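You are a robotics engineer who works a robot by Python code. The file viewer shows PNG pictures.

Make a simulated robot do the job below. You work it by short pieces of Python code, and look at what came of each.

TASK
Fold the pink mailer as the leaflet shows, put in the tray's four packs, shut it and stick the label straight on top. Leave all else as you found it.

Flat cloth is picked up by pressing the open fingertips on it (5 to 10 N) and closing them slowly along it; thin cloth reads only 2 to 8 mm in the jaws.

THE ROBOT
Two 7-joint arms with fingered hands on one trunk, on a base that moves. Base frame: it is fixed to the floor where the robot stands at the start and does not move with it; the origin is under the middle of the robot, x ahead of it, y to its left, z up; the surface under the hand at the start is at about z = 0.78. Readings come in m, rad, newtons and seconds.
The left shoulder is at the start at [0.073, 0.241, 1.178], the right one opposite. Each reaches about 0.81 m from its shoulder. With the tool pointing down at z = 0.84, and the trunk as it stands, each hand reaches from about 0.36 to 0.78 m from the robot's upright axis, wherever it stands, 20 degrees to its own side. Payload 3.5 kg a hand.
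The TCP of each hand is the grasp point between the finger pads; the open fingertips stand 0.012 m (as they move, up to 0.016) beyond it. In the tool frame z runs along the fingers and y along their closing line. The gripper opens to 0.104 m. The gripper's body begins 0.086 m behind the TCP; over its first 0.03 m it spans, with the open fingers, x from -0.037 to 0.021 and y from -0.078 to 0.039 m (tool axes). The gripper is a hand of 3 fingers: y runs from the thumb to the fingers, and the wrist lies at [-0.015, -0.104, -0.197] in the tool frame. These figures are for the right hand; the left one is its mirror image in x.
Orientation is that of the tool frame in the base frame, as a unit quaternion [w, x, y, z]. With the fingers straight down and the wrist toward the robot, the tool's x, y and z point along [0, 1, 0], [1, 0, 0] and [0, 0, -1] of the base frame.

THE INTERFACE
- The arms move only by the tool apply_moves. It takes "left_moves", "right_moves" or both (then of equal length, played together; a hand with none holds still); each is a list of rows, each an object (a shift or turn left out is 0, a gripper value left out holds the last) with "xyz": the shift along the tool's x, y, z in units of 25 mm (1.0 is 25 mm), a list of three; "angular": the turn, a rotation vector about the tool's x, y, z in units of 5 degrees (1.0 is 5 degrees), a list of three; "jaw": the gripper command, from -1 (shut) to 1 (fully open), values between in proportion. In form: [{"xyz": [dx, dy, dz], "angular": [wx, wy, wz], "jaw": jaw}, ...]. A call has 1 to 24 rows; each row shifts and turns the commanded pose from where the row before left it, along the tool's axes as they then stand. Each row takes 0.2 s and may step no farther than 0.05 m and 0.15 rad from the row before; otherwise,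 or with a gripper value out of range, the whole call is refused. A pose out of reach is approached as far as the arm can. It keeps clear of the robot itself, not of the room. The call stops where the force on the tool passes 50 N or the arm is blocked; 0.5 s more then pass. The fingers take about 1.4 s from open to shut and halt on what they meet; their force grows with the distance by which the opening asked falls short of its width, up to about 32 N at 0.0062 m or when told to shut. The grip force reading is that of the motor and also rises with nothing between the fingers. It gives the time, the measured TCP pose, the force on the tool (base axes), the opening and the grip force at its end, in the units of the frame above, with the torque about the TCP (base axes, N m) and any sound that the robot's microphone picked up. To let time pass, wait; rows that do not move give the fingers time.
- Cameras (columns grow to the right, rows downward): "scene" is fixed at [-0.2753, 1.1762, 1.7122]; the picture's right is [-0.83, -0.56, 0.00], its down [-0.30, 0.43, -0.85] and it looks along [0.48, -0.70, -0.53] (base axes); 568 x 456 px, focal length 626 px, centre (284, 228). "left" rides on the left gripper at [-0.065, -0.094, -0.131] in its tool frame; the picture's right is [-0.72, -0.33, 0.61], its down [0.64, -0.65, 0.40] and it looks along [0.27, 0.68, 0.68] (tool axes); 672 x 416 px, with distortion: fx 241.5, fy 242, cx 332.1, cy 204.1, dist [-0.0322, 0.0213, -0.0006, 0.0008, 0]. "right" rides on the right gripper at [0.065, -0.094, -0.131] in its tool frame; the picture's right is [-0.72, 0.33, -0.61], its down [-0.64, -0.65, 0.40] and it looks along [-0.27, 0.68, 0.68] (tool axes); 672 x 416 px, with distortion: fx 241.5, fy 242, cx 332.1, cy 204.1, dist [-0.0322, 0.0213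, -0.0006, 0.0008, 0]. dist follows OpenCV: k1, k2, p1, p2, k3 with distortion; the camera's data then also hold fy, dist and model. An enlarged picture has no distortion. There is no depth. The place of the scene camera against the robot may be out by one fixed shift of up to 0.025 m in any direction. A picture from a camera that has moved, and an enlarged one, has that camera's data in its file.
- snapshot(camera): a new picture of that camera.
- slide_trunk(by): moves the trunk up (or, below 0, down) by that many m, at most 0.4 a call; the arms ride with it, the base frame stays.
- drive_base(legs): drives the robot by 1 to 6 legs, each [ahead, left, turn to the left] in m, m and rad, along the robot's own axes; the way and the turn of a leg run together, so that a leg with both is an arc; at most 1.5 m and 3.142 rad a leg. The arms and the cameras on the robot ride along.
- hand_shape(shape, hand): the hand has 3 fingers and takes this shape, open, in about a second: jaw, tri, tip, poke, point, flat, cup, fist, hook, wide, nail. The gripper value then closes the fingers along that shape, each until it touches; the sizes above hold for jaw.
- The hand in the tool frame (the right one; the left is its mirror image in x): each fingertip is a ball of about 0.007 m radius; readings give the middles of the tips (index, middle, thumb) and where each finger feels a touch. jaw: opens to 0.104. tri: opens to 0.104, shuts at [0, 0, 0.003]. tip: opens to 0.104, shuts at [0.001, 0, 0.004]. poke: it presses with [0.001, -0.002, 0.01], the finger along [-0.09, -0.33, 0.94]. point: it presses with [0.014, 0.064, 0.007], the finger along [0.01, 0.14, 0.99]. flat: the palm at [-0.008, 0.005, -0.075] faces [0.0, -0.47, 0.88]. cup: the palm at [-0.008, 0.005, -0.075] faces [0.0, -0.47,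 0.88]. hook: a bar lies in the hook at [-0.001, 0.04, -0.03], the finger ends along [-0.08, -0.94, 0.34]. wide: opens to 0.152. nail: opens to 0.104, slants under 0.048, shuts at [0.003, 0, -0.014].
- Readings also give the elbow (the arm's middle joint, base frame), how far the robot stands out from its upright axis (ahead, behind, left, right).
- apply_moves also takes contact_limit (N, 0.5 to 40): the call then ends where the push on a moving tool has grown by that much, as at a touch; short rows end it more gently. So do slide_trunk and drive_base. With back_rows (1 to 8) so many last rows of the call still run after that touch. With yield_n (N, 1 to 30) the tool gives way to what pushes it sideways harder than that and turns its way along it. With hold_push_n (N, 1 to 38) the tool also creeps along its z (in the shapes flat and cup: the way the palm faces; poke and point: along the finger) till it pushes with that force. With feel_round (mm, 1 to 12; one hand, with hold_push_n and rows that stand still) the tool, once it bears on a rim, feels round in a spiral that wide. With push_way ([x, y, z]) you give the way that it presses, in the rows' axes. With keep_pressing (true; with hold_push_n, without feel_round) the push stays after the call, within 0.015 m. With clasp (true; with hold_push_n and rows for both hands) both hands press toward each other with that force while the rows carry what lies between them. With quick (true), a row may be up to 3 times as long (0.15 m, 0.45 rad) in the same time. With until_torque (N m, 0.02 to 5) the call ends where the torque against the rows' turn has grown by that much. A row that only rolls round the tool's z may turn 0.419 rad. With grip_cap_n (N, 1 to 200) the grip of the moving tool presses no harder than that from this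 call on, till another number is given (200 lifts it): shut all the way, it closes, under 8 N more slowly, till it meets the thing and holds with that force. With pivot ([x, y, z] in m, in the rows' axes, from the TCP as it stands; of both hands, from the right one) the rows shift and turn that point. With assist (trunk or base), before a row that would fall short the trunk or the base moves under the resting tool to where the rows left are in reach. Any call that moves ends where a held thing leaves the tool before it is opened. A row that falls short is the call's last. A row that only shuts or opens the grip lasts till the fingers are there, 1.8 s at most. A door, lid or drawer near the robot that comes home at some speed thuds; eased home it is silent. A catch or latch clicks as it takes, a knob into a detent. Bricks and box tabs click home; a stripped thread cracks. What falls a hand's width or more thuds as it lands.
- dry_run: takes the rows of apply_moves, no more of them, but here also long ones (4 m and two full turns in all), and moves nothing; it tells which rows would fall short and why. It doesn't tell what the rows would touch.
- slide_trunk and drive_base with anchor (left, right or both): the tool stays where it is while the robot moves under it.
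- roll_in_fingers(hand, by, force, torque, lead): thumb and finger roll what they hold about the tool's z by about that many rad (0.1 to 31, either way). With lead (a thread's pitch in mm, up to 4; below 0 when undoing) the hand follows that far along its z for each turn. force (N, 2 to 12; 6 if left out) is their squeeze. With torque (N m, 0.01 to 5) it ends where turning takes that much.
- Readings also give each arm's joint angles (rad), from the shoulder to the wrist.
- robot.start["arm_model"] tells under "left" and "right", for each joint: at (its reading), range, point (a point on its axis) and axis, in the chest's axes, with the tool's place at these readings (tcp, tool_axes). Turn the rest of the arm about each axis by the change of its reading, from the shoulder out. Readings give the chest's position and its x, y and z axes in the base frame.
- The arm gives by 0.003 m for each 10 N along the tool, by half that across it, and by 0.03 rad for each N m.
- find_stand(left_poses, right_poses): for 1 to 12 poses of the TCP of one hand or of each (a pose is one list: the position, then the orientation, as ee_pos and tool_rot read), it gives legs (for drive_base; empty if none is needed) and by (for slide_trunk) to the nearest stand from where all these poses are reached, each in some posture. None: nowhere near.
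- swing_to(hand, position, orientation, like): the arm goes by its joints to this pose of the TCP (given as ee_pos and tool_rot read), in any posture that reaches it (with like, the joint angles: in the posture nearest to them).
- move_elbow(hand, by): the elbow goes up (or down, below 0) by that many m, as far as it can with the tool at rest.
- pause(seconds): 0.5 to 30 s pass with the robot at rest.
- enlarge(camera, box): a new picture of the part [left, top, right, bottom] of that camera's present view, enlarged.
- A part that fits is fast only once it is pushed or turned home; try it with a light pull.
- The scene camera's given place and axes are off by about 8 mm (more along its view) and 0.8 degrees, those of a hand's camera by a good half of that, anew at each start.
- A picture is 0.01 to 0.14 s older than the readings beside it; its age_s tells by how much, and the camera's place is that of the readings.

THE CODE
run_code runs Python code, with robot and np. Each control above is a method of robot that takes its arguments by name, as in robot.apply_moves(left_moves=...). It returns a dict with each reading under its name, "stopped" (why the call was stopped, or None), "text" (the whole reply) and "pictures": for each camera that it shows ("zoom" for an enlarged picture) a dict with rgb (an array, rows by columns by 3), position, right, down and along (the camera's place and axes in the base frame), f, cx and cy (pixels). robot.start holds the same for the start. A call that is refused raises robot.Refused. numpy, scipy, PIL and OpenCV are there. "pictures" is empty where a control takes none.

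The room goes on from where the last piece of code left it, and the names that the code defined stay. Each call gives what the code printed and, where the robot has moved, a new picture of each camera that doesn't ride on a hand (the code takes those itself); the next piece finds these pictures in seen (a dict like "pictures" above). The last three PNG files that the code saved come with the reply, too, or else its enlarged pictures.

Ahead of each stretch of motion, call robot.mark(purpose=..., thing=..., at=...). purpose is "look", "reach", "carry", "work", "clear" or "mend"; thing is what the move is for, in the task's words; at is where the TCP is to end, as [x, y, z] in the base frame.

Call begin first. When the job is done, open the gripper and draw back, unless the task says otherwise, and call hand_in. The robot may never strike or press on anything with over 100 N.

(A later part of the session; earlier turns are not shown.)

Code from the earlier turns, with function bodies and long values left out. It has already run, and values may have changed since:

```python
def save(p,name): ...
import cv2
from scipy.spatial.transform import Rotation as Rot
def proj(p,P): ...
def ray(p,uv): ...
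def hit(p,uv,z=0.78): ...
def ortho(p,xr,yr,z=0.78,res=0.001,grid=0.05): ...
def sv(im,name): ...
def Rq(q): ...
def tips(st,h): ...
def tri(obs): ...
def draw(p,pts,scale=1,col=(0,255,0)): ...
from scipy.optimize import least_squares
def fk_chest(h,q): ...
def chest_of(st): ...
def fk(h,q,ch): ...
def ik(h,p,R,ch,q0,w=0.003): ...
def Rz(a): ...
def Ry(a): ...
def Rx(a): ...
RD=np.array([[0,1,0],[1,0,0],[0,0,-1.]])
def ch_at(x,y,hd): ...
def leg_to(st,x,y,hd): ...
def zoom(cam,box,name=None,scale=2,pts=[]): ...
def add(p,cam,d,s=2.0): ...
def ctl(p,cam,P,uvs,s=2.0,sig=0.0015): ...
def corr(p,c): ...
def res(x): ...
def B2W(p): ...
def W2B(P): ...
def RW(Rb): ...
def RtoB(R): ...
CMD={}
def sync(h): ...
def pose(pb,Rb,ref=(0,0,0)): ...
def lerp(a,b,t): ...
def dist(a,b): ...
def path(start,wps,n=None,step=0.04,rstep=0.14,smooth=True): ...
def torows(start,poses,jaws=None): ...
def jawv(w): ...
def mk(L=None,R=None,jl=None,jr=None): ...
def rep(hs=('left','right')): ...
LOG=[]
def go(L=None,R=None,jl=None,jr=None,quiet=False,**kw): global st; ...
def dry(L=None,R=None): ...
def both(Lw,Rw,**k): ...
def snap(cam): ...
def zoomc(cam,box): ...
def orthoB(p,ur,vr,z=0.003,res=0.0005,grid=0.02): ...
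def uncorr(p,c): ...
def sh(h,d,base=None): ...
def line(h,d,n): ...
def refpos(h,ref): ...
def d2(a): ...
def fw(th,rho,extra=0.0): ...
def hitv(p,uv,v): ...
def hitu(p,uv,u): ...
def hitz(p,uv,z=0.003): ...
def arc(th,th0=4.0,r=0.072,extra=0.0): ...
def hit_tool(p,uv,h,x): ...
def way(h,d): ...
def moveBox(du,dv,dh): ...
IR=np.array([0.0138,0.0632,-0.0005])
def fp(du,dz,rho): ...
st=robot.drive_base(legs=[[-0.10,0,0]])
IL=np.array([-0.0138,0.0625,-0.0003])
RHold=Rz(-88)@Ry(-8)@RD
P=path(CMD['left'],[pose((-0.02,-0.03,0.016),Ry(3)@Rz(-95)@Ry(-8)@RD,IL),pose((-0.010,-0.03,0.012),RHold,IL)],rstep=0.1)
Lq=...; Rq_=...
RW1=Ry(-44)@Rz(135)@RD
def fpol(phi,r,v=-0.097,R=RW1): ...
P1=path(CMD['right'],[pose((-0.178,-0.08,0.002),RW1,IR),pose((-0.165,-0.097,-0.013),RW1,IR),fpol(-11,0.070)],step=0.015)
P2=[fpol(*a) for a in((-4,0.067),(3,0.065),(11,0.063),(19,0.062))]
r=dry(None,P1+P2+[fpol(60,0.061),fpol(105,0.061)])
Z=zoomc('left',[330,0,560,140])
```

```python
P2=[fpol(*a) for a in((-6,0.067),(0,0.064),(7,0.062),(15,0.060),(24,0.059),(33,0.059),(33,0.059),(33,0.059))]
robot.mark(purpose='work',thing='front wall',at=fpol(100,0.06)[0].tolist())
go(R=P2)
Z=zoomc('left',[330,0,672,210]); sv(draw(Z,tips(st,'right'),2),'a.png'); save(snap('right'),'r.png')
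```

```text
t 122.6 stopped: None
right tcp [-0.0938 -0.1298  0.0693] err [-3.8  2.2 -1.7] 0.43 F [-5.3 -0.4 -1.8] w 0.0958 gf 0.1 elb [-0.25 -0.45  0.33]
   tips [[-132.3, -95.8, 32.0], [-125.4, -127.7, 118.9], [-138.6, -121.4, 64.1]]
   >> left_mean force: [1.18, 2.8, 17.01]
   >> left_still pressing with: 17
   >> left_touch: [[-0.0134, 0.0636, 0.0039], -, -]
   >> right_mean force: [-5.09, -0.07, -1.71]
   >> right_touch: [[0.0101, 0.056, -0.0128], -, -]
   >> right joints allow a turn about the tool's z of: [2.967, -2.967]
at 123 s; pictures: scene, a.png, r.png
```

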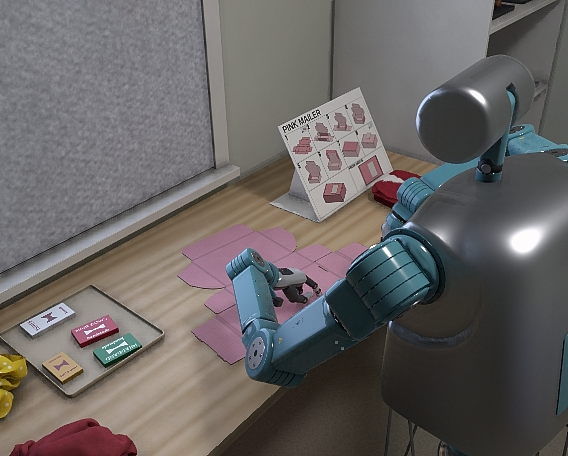

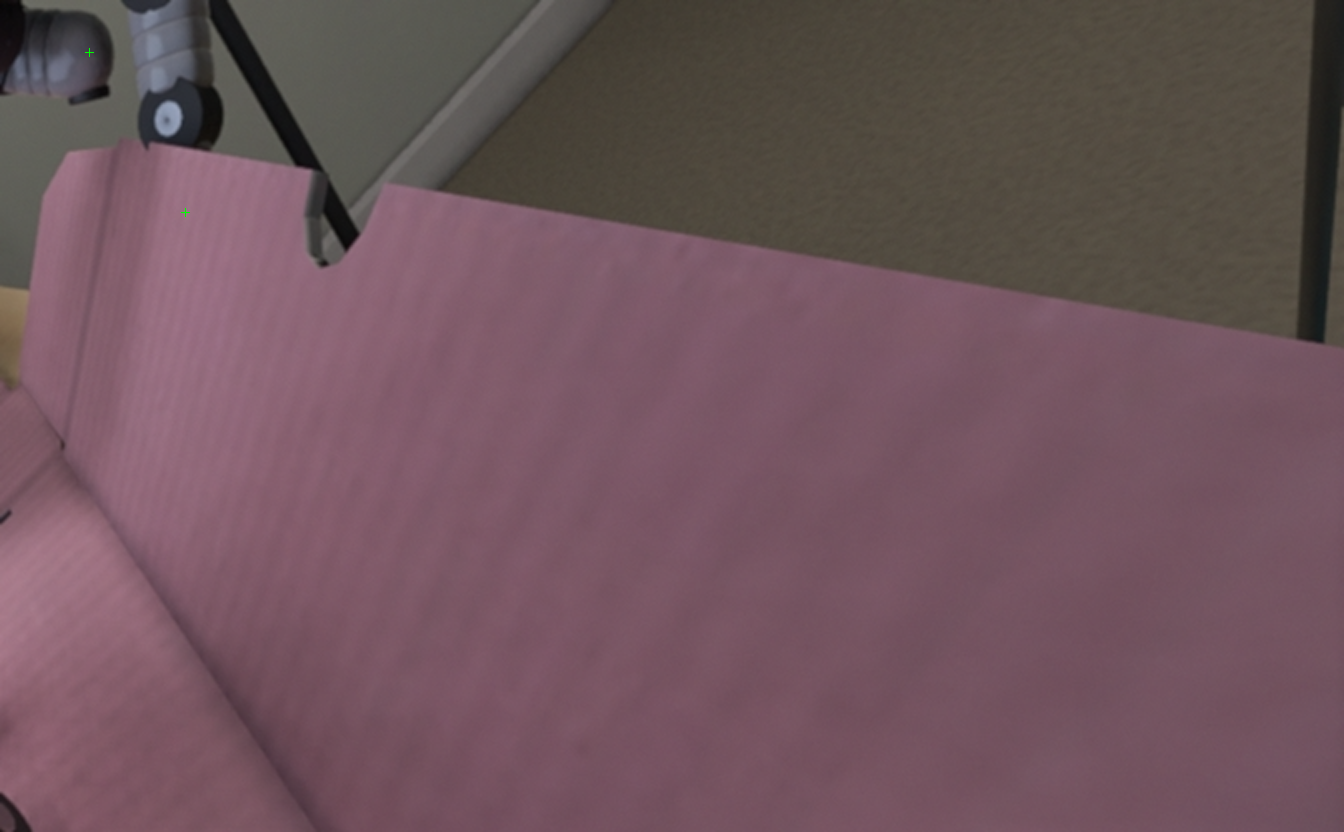

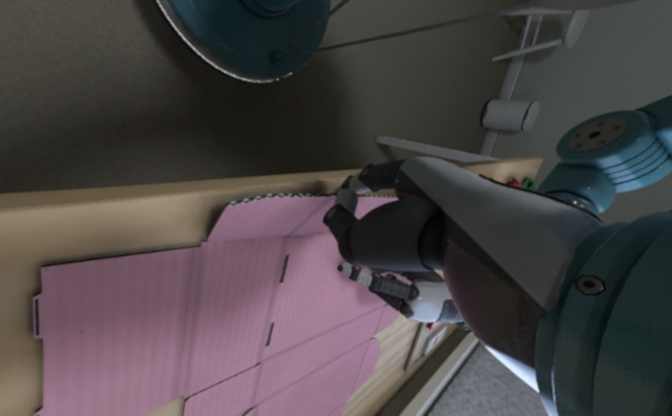

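```python
P2=[fpol(a,0.060) for a in(43,54,65,76,87,97,104,108,108,108)]
go(R=P2)
Lq=snap('left');Rq_=snap('right'); save(Lq,'l.png'); save(Rq_,'r.png')
```

```text
t 124.7 stopped: None
right tcp [-0.0259 -0.1323  0.0943] err [-3.9 -0.3 -1.6] 0.39 F [-4.8  0.3 -1. ] w 0.0958 gf 0.0 elb [-0.23 -0.44  0.35]
   tips [[-65.6, -98.2, 56.2], [-57.3, -130.2, 144.0], [-70.7, -123.8, 89.2]]
   >> left_mean force: [2.33, 1.83, 17.14]
   >> left_still pressing with: 17
   >> left_touch: [[-0.015, 0.0626, 0.0041], -, -]
   >> right_mean force: [-4.13, 0.45, -0.82]
   >> right_touch: [[0.0117, 0.0607, 0.0031], -, -]
   >> right joints allow a turn about the tool's z of: [2.618, -3.142]
at 125 s; pictures: scene, l.png, r.png
```

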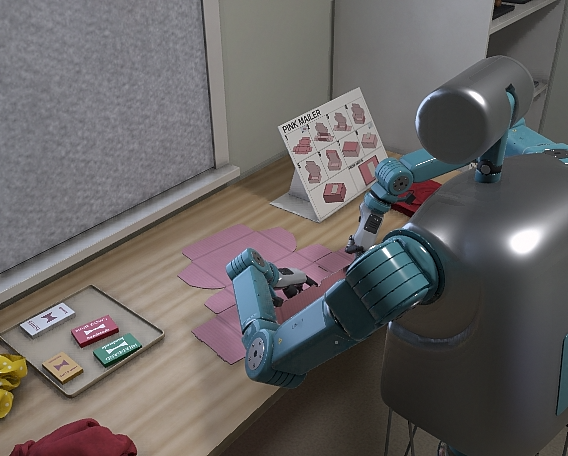

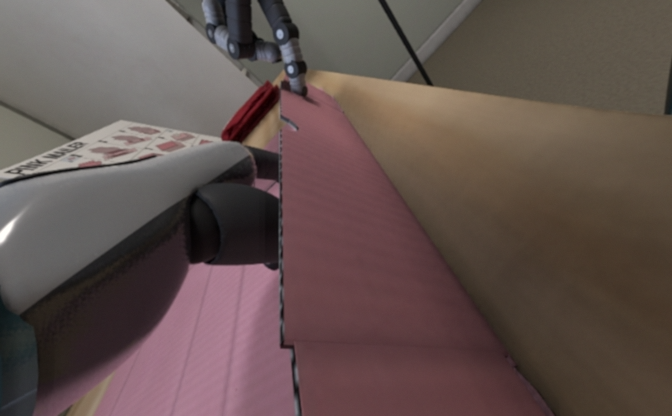

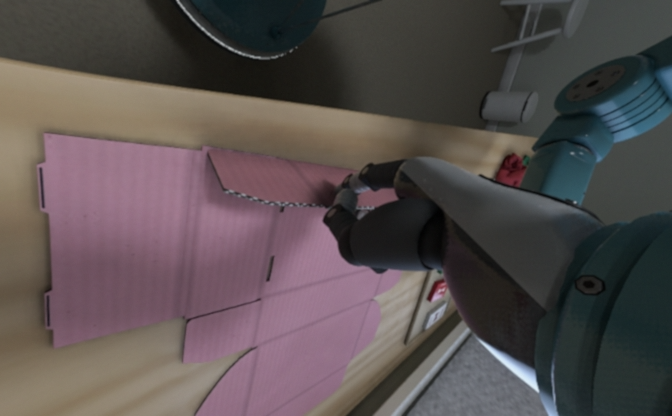

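```python
T_=0.0028
def mir(pts,su=1,sv_=1): return [(su*a,sv_*b) for a,b in pts]
EAR=[(0.082,0.121),(0.082,0.1906),(0.086,0.1945),(0.1337,0.1945),(0.1462,0.170),(0.1495,0.121)]
DUST=[(0.155,0.112),(0.163,0.133),(0.177,0.151),(0.196,0.166),(0.219,0.176),(0.277,0.176),(0.305,0.112)]
PAN={'base':(None,None,None,[(-0.0795,-0.1245),(-0.0795,0.1245),(0.0795,0.1245),(0.0795,-0.1245)]),
 'F':('base',(-0.0795,0),(0,1,0),[(-0.0795,-0.121),(-0.1522,-0.121),(-0.1522,-0.011),(-0.1412,0),(-0.1522,0.011),(-0.1522,0.121),(-0.0795,0.121)]),
 'K':('base',(0.0795,0),(0,-1,0),[(0.0795,-0.121),(0.153,-0.121),(0.153,0.121),(0.0795,0.121)]),
 'lid':('K',(0.154,0),(0,-1,0),[(0.154,-0.113),(0.3085,-0.113),(0.3085,0.113),(0.154,0.113)]),
 'tuck':('lid',(0.309,0),(0,-1,0),[(0.309,-0.107),(0.355,-0.107),(0.367,-0.101),(0.372,-0.09),(0.372,0.09),(0.367,0.101),(0.355,0.107),(0.309,0.107)])}
for s_,n_ in((1,'L'),(-1,'R')):
    PAN['eF'+n_]=('F',(0,s_*0.120),(s_,0,0),mir(EAR,-1,s_))
    PAN['eK'+n_]=('K',(0,s_*0.120),(s_,0,0),mir(EAR,1,s_))
    PAN['d'+n_]=('lid',(0,s_*0.111),(s_,0,0),mir(DUST,1,s_))
    PAN['o'+n_]=('base',(0,s_*0.1245),(s_,0,0),mir([(-0.0805,0.1245),(-0.0805,0.197),(0.0805,0.197),(0.0805,0.1245)],1,s_))
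    PAN['b'+n_]=('o'+n_,(0,s_*0.197),(s_,0,0),mir([(-0.0762,0.197),(-0.0762,0.205),(0.0762,0.205),(0.0762,0.197)],1,s_))
    PAN['i'+n_]=('b'+n_,(0,s_*0.205),(s_,0,0),mir([(-0.0762,0.205),(-0.073,0.2737),(-0.056,0.2737),(-0.056,0.2775),(-0.027,0.2775),(-0.027,0.2737),(0.027,0.2737),(0.027,0.2775),(0.056,0.2775),(0.056,0.2737),(0.073,0.2737),(0.0762,0.205)],1,s_))
SLOTS=[[(su*0.0254,s_*0.1147),(su*0.058,s_*0.1147),(su*0.058,s_*0.119),(su*0.0254,s_*0.119)] for su in(1,-1) for s_ in(1,-1)]
ANG={k:0.0 for k in PAN if k!='base'}
def xf(n,A):
    if n=='base':
        R=Rz(A.get('dh',0))@Ry(A.get('pitch',0))@Rx(A.get('roll',0)); return R,np.array([A.get('du',0),A.get('dv',0),A.get('dz',0)])/1000
    par,h,ax,_=PAN[n]; R0,t0=xf(par,A); h=np.array([h[0],h[1],T_/2]); Ri=Rot.from_rotvec(np.array(ax,float)*np.radians(A[n])).as_matrix()
    return R0@Ri,t0+R0@(h-Ri@h)
def mp(n,uv,A=None,z=T_):
    R,t=xf(n,A or ANG); return R@np.array([uv[0],uv[1],z])+t
def overlay(p,A=None,scale=2,pts=[],only=None):
    A=A or ANG; im=draw(p,pts,scale)
    items=[(n,PAN[n][3]) for n in PAN if only is None or n in only]+[('base',s_) for s_ in SLOTS]
    for n,poly in items:
        R,t=xf(n,A); Q=np.array([[a,b,T_] for a,b in poly]); Q=np.vstack([Q,Q[:1]])
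        D=np.vstack([np.linspace(a,b,12) for a,b in zip(Q,Q[1:])]); uv=proj(p,B2W(D@R.T+t))*scale-0.5
        for a,b in zip(uv,uv[1:]):
            if np.all(np.isfinite([a,b])) and np.abs([a,b]).max()<4000:
                cv2.line(im,tuple(np.round(a*4).astype(int).tolist()),tuple(np.round(b*4).astype(int).tolist()),(0,255,255),1,cv2.LINE_AA,2)
    return im
def fit(picks,free,A=None,s=2.0):
    """picks: (pic,panel,(u,v[,z]),pixel)"""
    A=dict(A or ANG)
    def f(x):
        A.update(zip(free,x)); out=[]
        for p,n,q,px in picks:
            P=B2W(mp(n,q,A,q[2] if len(q)>2 else T_)); out+=list((proj(p,P)-np.array(px)/s)*np.linalg.norm(P-p['position'])/p['f']*1000)
        return out
    r=least_squares(f,[A.get(k,0.0) for k in free],loss='soft_l1'); f(r.x)
    print({k:round(A[k],1) for k in free},'res mm',np.round(r.fun,1)); return A
def adopt(A):
    moveBox(A.get('du',0)/1000,A.get('dv',0)/1000,A.get('dh',0))
    for k in ANG: ANG[k]=A[k]
ANG['F']=111
sv(overlay(Lq),'a.png');sv(overlay(Rq_),'b.png')
```

```text
at 125 s; pictures: a.png, b.png
```

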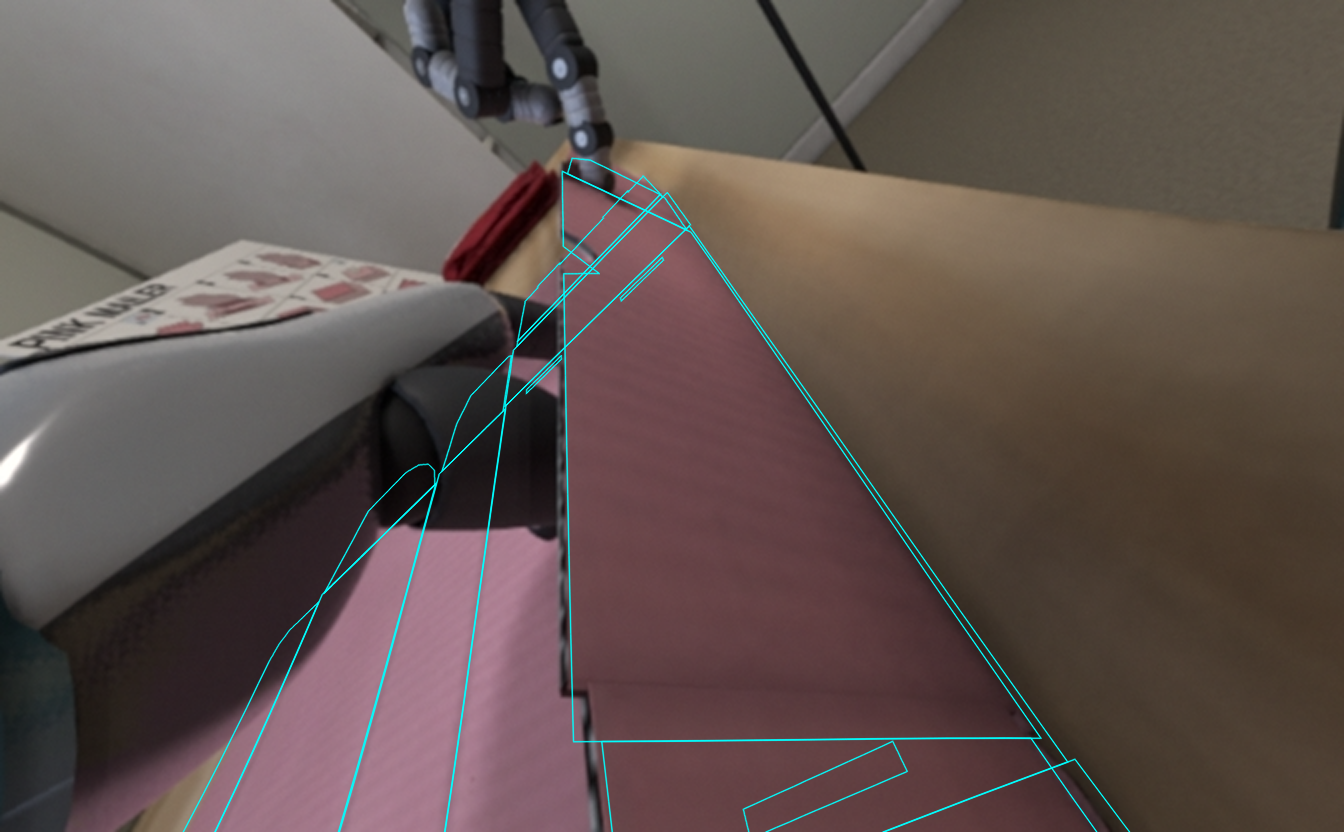

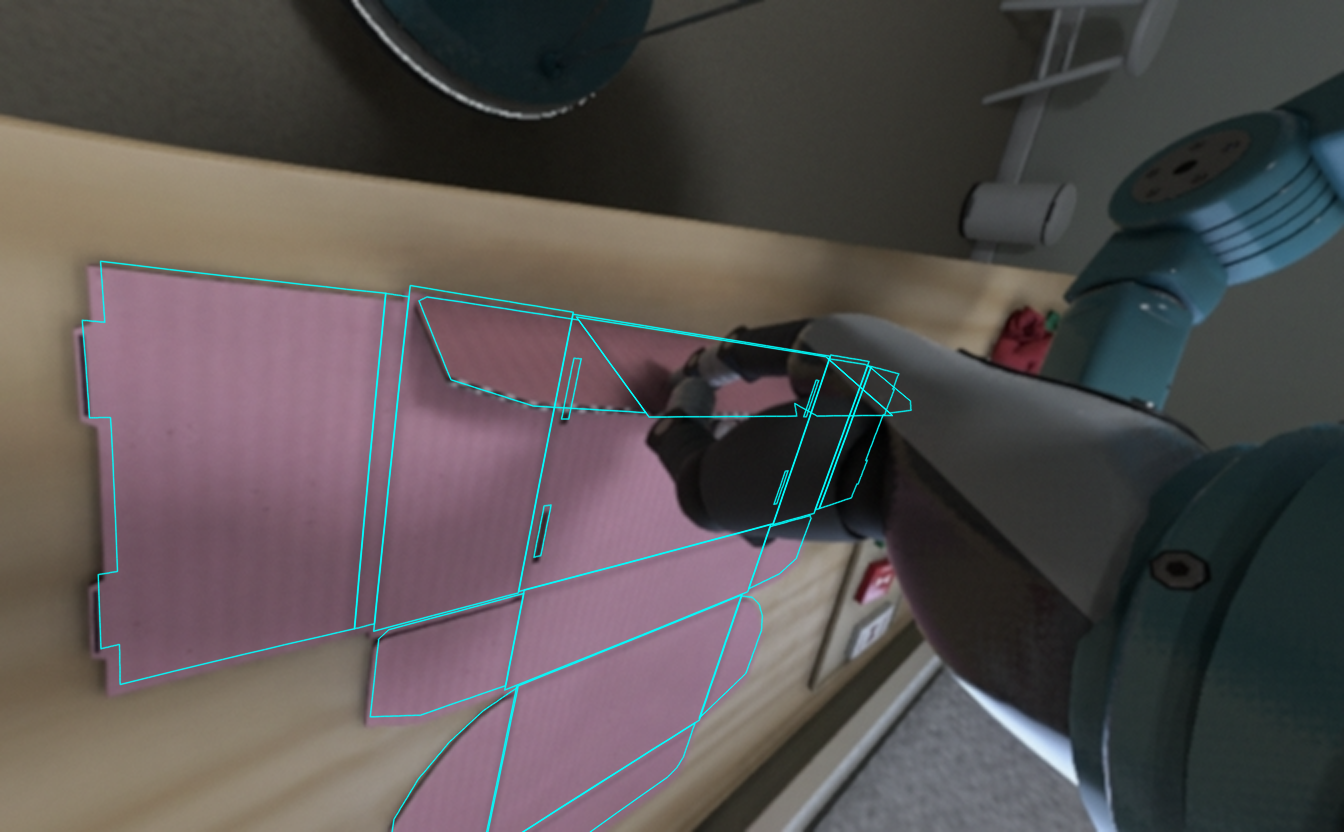

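```python
moveBox(0.0015,-0.003,0)
robot.mark(purpose='clear',thing='front wall',at=fpol(78,0.062)[0].tolist())
go(R=[fpol(a,0.061) for a in(100,90,82,78,78,78)])
Lq=snap('left');Rq_=snap('right'); ANG['F']=88
sv(overlay(Lq),'a.png');sv(overlay(Rq_),'b.png')
```

```text
t 126.5 stopped: None
right tcp [-0.0534 -0.1323  0.0971] err [-0.2 -0.4 -1.4] 0.23 F [-1.5 -0.2 -0.2] w 0.0958 gf 0.0 elb [-0.24 -0.45  0.35]
   tips [[-92.4, -97.6, 59.8], [-85.0, -130.4, 146.7], [-98.1, -123.7, 91.9]]
   >> left_mean force: [1.37, 1.44, 16.83]
   >> left_still pressing with: 17
   >> left_touch: [[-0.0151, 0.0644, 0.0039], -, -]
   >> right_mean force: [-1.49, 1.1, 0.65]
   >> right_touch: [[0.0107, 0.0591, 0.0032], -, -]
   >> right joints allow a turn about the tool's z of: [2.793, -3.142]
at 127 s; pictures: scene, a.png, b.png
```

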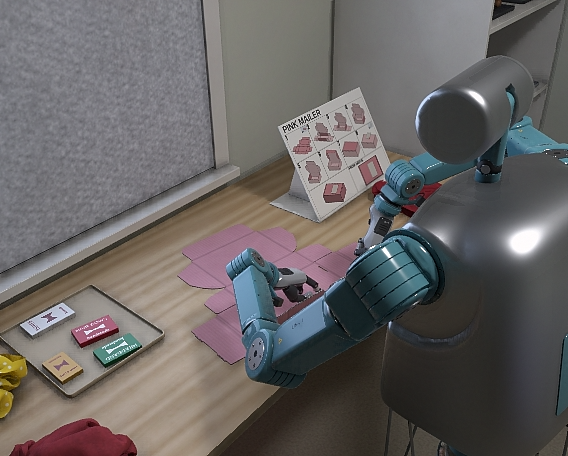

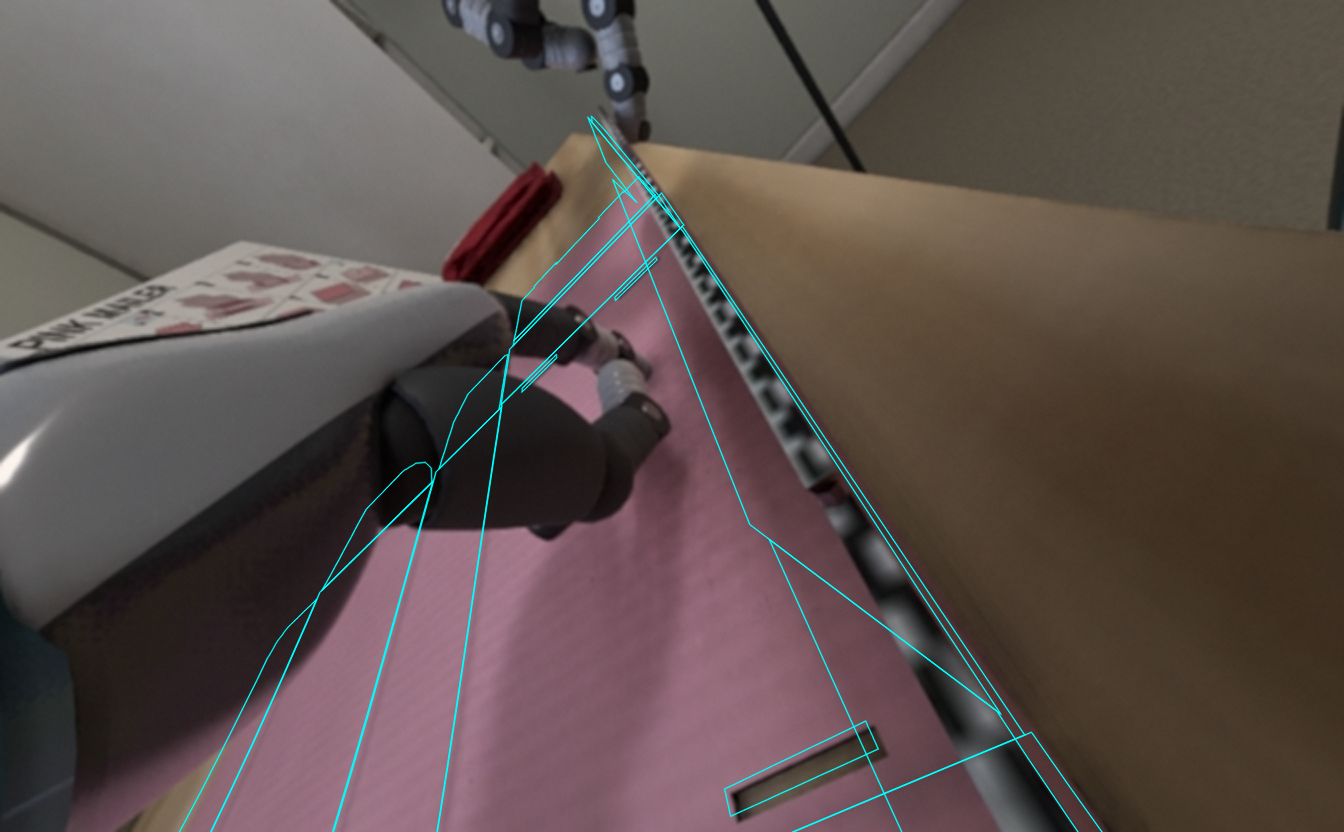

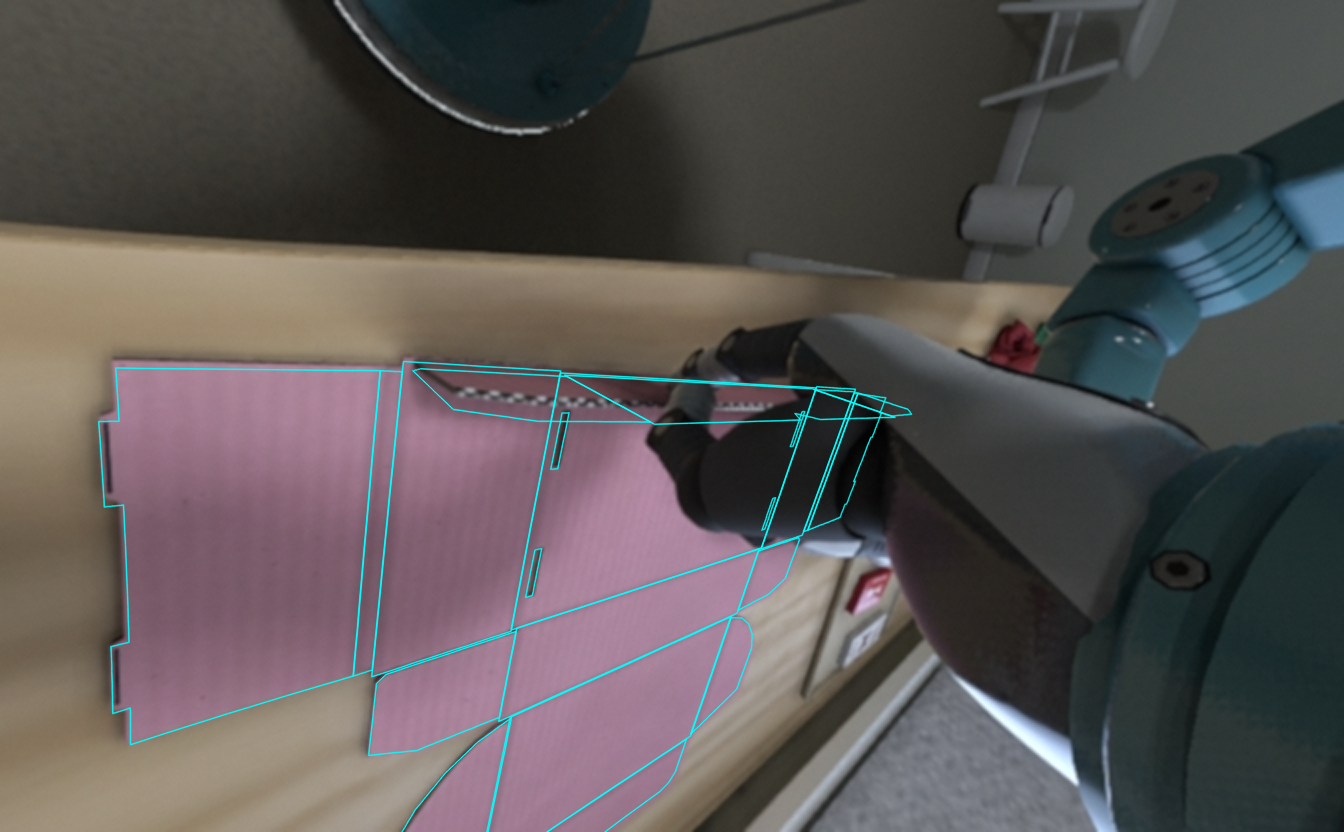

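```python
go(R=[fpol(a,0.062) for a in(68,58,52)])
Rq_=snap('right'); ANG['F']=66; sv(overlay(Rq_),'a.png')
sync('left'); print(refpos('left',IL))
RHold=Rz(-80)@Ry(-8)@RD
Pl=[sh('left',(0,0,0.011))]+path(sh('left',(0,0,0.011)),[pose((-0.005,-0.035,0.022),RHold,IL),pose((0.012,-0.045,0.018),RHold,IL)],step=0.02)
r=dry(Pl+[pose((0.012,-0.045,0.004),RHold,IL)])
```

```text
t 127.7 stopped: None
right tcp [-0.0792 -0.1313  0.0872] err [-0.5  0.7 -0.5] 0.13 F [-0.1 -0.  -0.5] w 0.0958 gf 0.0 elb [-0.25 -0.45  0.34]
   tips [[-117.1, -97.9, 51.0], [-110.8, -129.2, 136.7], [-123.9, -122.5, 81.9]]
   >> left_still pressing with: 17
   >> left_touch: [[-0.0157, 0.0636, 0.004], -, -]
   >> right_touch: [[0.0089, 0.0575, 0.0014], -, -]
   >> right joints allow a turn about the tool's z of: [2.967, -2.967]
[-0.0297 -0.0283  0.0068]
every row is in reach
left fingertips at the last pose, as now bent (base frame): [[0.371, 0.11, 0.77], [0.4, 0.182, 0.82], [0.37, 0.144, 0.794]]
at 128 s; pictures: scene, a.png
```

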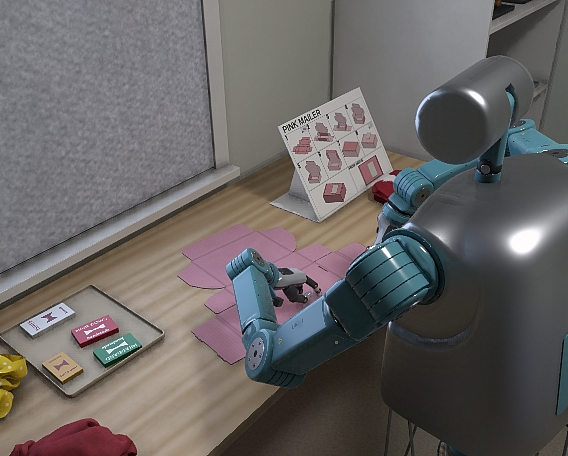

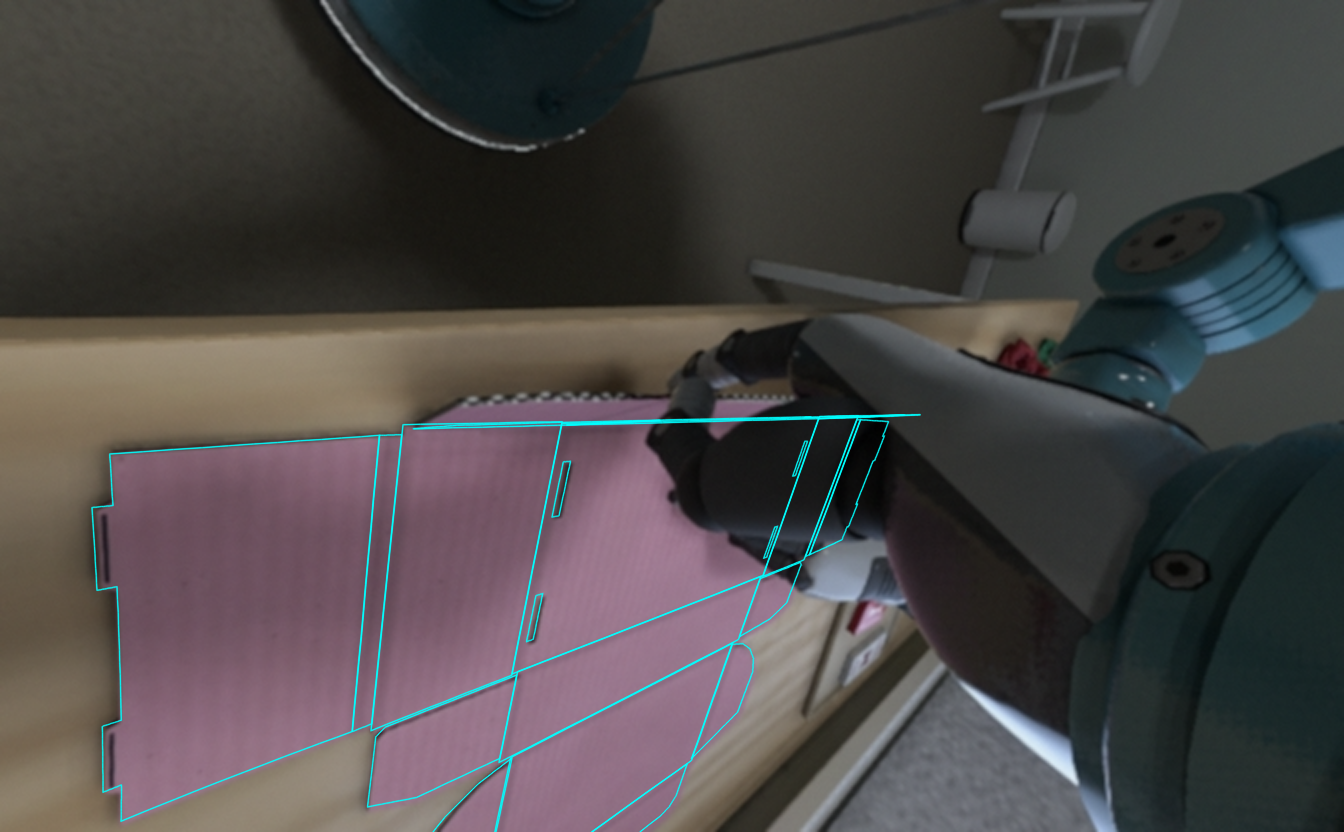

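```python
import re,ast
def dtips(h,rows):
    r=robot.dry_run(**{h+'_moves':rows}); m=re.search(h+r' fingertips at the last pose[^\[]*(\[\[.*\]\])',r['text'])
    return np.array(ast.literal_eval(m.group(1))) if m else r
print(robot.dry_run(left_moves=[{'xyz':[0,0,0]}]).keys())
for rows in ([{'xyz':[0,0,0]}],[{'xyz':[40,0,0]}],[{'xyz':[0,40,0]}],[{'xyz':[0,0,-40]}]):
    print(dtips('left',rows))
print(tips(st,'left'),CMD['left'][1])
```

```text
dict_keys(['stopped', 'text', 'every row is in reach', 'left fingertips at the last pose, as now bent (base frame)', 'pictures'])
[[0.335 0.136 0.773]
 [0.373 0.206 0.82 ]
 [0.339 0.171 0.796]]
[[ 1.315 -0.061  0.777]
 [ 1.354  0.009  0.824]
 [ 1.319 -0.026  0.799]]
[[ 0.139 -0.835  0.911]
 [ 0.178 -0.765  0.958]
 [ 0.143 -0.801  0.933]]
[[0.358 0.271 1.764]
 [0.397 0.341 1.811]
 [0.362 0.306 1.786]]
[[0.337  0.1351 0.7867]
 [0.3764 0.2072 0.8291]
 [0.3408 0.1702 0.8066]] [[ 0.981  -0.1906 -0.0357]
 [-0.1939 -0.9643 -0.1806]
 [ 0.      0.1841 -0.9829]]
at 128 s; pictures: scene
```

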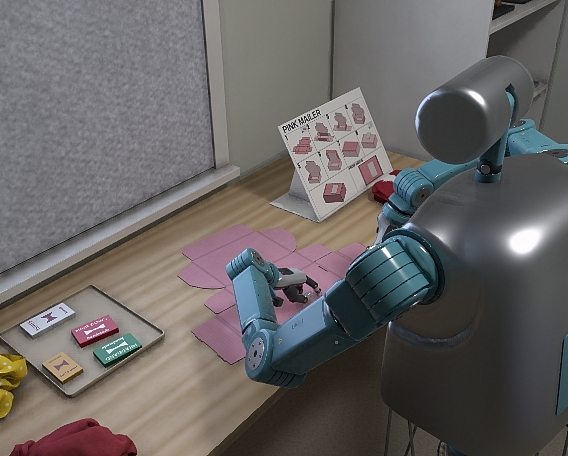

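```python
def csync(h):
    key=h+' fingertips at the last pose, as now bent (base frame)'
    g=lambda xyz: np.array(robot.dry_run(**{h+'_moves':[{'xyz':xyz}]})[key],float)
    t0=g([0,0,0]); x=(g([120,0,0])-t0).mean(0); y=(g([0,120,0])-t0).mean(0)
    M=np.array([x,y,np.cross(x,y)/3]).T; U,_,Vt=np.linalg.svd(M); R=U@Vt
    p=(t0-np.array(st[h+'_fingertips'])@R.T).mean(0)
    CMD[h]=(p,R)
def go(L=None,R=None,jl=None,jr=None,quiet=False,**kw):
    global st
    a,ends=mk(L,R,jl,jr); st=robot.apply_moves(**a,**kw); LOG.append(st)
    for h in ends: CMD[h]=ends[h]
    bad=st['stopped'] or 'out of reach' in st['text']
    if not quiet or bad: rep(tuple(ends))
    if bad or any(k in kw for k in('hold_push_n','yield_n','until_torque')):
        for h in ends: csync(h)
    return st
old=CMD['right']; csync('right'); print(CMD['right'][0]-old[0],np.degrees(dist(old,CMD['right'])[1]))
csync('left'); print(refpos('left',IL))
robot.mark(purpose='reach',thing='pink mailer, hold the base down',at=pose((0.015,-0.045,0.008),RHold,IL)[0].tolist())
Pl=path(CMD['left'],[pose((-0.029,-0.029,0.013),RtoB(CMD['left'][1]),IL),pose((-0.005,-0.037,0.02),RHold,IL),pose((0.014,-0.045,0.014),RHold,IL),pose((0.015,-0.045,0.004),RHold,IL)],step=0.016)
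go(L=Pl)
go(L=[CMD['left']]*3,hold_push_n=13,keep_pressing=True,push_way=way('left',(0,0,-1)))
robot.mark(purpose='work',thing='front wall',at=fpol(128,0.06)[0].tolist())
go(R=[fpol(a,0.061) for a in(65,82,99,113,123,129,129,129)],contact_limit=12)
Rq_=snap('right'); ANG['F']=133; sv(overlay(Rq_),'a.png'); Lq=snap('left'); sv(overlay(Lq),'b.png')
```

```text
Traceback (most recent call last):
  File "code58", line 18, in <module>
    old=CMD['right']; csync('right'); print(CMD['right'][0]-old[0],np.degrees(dist(old,CMD['right'])[1]))
                      ~~~~~^^^^^^^^^
  File "code58", line 5, in csync
    t0=g([0,0,0]); x=(g([120,0,0])-t0).mean(0); y=(g([0,120,0])-t0).mean(0)
                      ~^^^^^^^^^^^
  File "code58", line 4, in <lambda>
    g=lambda xyz: np.array(robot.dry_run(**{h+'_moves':[{'xyz':xyz}]})[key],float)
                           ~~~~~~~~~~~~~^^^^^^^^^^^^^^^^^^^^^^^^^^^^^^
Refused: 120 is not a number from -60 to 60
at 128 s; pictures: scene
```

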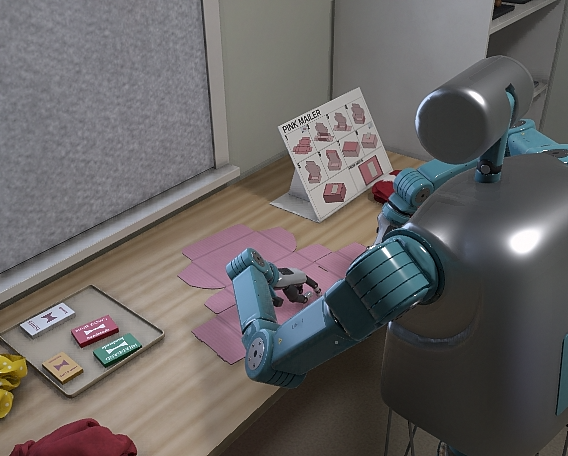

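```python
def csync(h):
    key=h+' fingertips at the last pose, as now bent (base frame)'
    g=lambda xyz: np.array(robot.dry_run(**{h+'_moves':[{'xyz':xyz}]})[key],float)
    t0=g([0,0,0]); x=(g([40,0,0])-t0).mean(0); y=(g([0,40,0])-t0).mean(0)
    M=np.array([x,y,np.cross(x,y)]).T; U,_,Vt=np.linalg.svd(M); R=U@Vt
    p=(t0-np.array(st[h+'_fingertips'])@R.T).mean(0)
    CMD[h]=(p,R)
old=CMD['right']; csync('right'); print(CMD['right'][0]-old[0],np.degrees(dist(old,CMD['right'])[1]))
assert np.linalg.norm(CMD['right'][0]-old[0])<0.006
csync('left'); print(refpos('left',IL))
robot.mark(purpose='reach',thing='pink mailer, hold the base down',at=pose((0.015,-0.045,0.008),RHold,IL)[0].tolist())
Pl=path(CMD['left'],[pose((-0.029,-0.029,0.013),RtoB(CMD['left'][1]),IL),pose((-0.005,-0.037,0.02),RHold,IL),pose((0.014,-0.045,0.014),RHold,IL),pose((0.015,-0.045,0.004),RHold,IL)],step=0.016)
go(L=Pl)
go(L=[CMD['left']]*3,hold_push_n=13,keep_pressing=True,push_way=way('left',(0,0,-1)))
robot.mark(purpose='work',thing='front wall',at=fpol(128,0.06)[0].tolist())
go(R=[fpol(a,0.061) for a in(65,82,99,113,123,129,129,129)])
Rq_=snap('right'); ANG['F']=133; sv(overlay(Rq_),'a.png'); Lq=snap('left'); sv(overlay(Lq),'b.png')
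```

```text
[ 0.      0.0009 -0.0004] 0.1425716024001379
[-0.0322 -0.0277 -0.0061]
t 129.2 stopped: None
left tcp [ 0.0183  0.0179 -0.0017] err [ 0.4 -0.4  3.3] 0.29 F [-1.7  2.   4.2] w 0.0003 gf 0.1 elb [-0.24  0.28  0.18]
   tips [[15.5, -45.8, 7.1], [26.1, 35.0, 53.0], [6.0, -11.5, 28.8]]
   >> left_touch: [[-0.0144, 0.0629, 0.0036], -, -]
   >> left joints allow a turn about the tool's z of: [0.698, -1.571]
t 130.0 stopped: None
left tcp [ 0.0191  0.0182 -0.004 ] err [ 1.3 -0.1  1. ] 1.55 F [-1.   3.2 10.5] w 0.0003 gf 0.0 elb [-0.24  0.28  0.17]
   tips [[15.3, -46.1, 6.1], [26.8, 36.5, 50.4], [6.7, -10.5, 27.1]]
   >> left_mean force: [-0.39, 4.02, 8.83]
   >> left_still pressing with: 13
   >> left_touch: [[-0.0144, 0.0635, 0.0034], -, -]
   >> right_mean force: [-0.09, -0.23, -0.28]
   >> left joints allow a turn about the tool's z of: [0.698, -1.396]
t 131.7 stopped: None
right tcp [-0.0044 -0.1321  0.087 ] err [-2.3 -0.1  0.7] 0.28 F [-5.7 -0.9 -0.2] w 0.0 gf 0.1 elb [-0.22 -0.43  0.35]
   tips [[-45.0, -97.0, 49.6], [-35.9, -130.1, 136.6], [-49.2, -123.5, 81.9]]
   >> left_mean force: [-0.11, 2.5, 13.69]
   >> left_still pressing with: 13
   >> left_touch: [[-0.0145, 0.0627, 0.0038], -, -]
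   >> right_mean force: [-4.29, 0.57, 0.61]
   >> right_touch: [[0.0131, 0.0629, 0.0036], -, -]
   >> right joints allow a turn about the tool's z of: [2.443, -3.142]
at 132 s; pictures: scene, a.png, b.png
```

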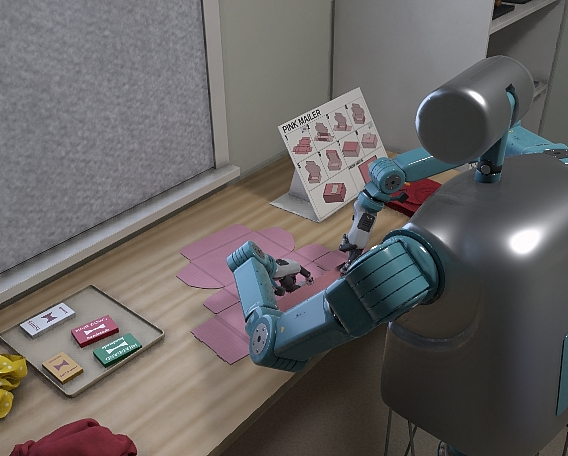

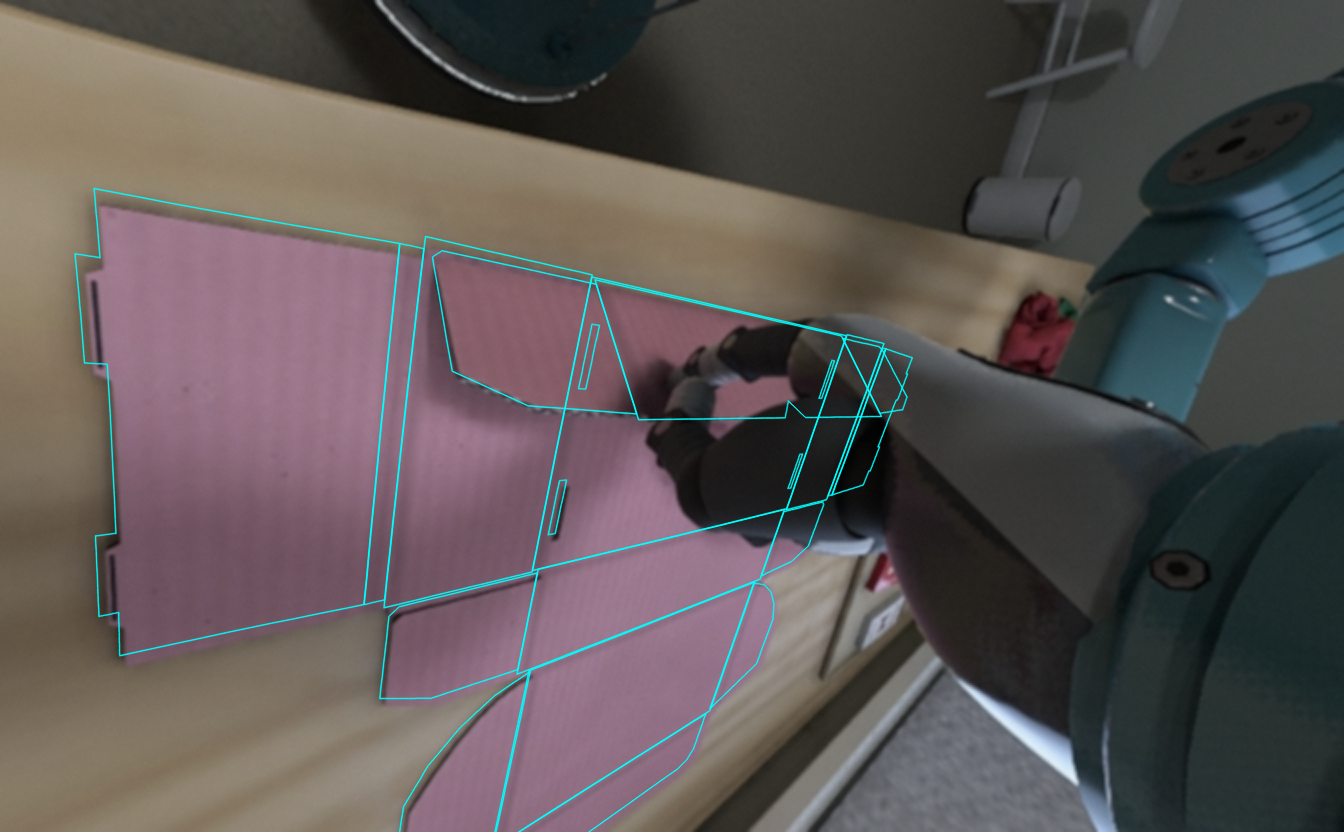

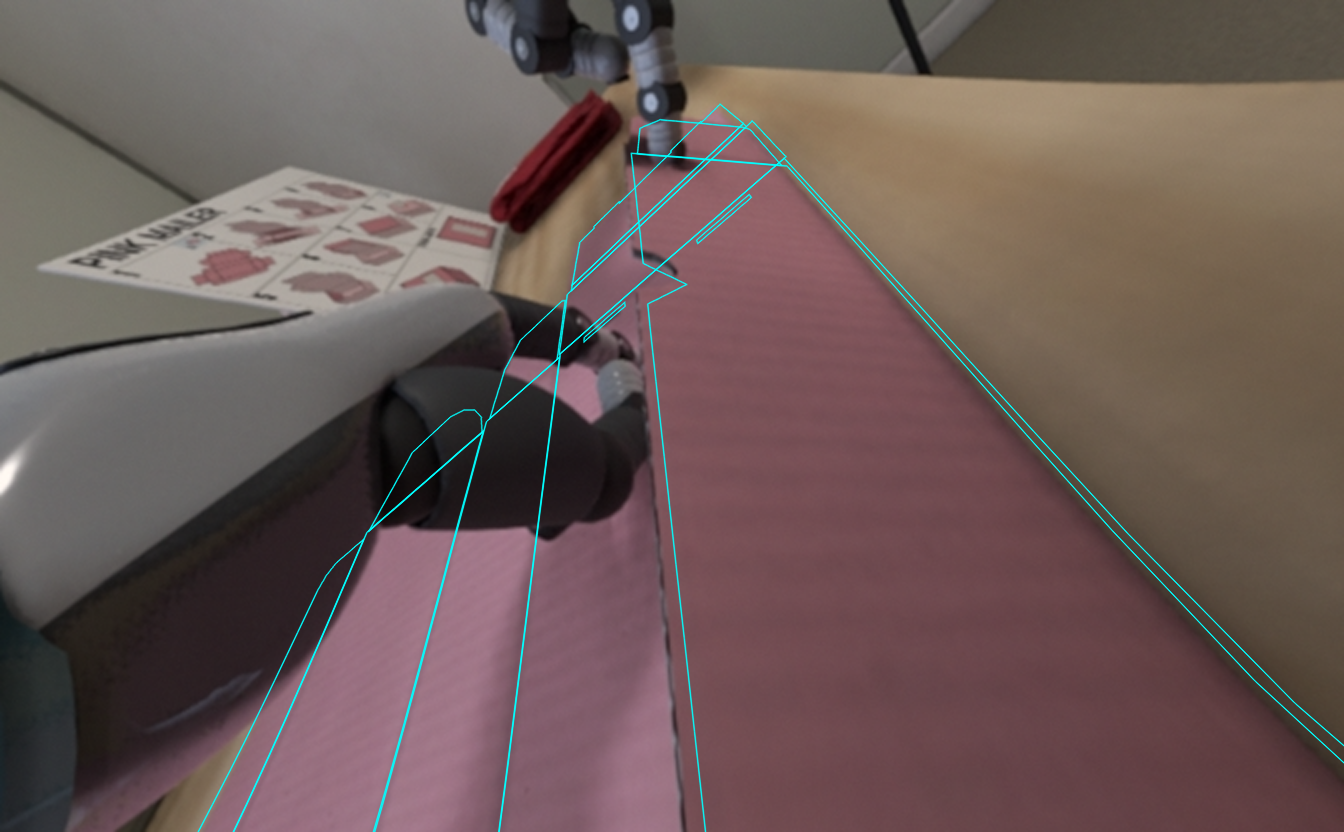

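```python
moveBox(0.002,-0.001,0.7)
go(R=[fpol(a,0.061) for a in(133,136,136)],quiet=True)
robot.mark(purpose='clear',thing='front wall',at=fpol(68,0.08)[0].tolist())
go(R=[fpol(*a) for a in((122,0.062),(104,0.063),(86,0.065),(72,0.07),(66,0.082))])
Rq_=snap('right'); ANG['F']=87; sv(overlay(Rq_),'a.png'); Lq=snap('left'); sv(overlay(Lq),'b.png')
```

```text
t 134.3 stopped: None
right tcp [-0.0728 -0.1327  0.1145] err [ 1.  -0.8  0.7] 0.26 F [0.9 0.1 0.3] w 0.096 gf 0.2 elb [-0.25 -0.45  0.36]
   tips [[-110.1, -99.8, 76.5], [-104.6, -130.3, 163.9], [-117.6, -124.0, 109.1]]
   >> left_still pressing with: 13
   >> left_touch: [[-0.0146, 0.0625, 0.0045], -, -]
   >> right joints allow a turn about the tool's z of: [3.142, -3.142]
at 134 s; pictures: scene, a.png, b.png
```

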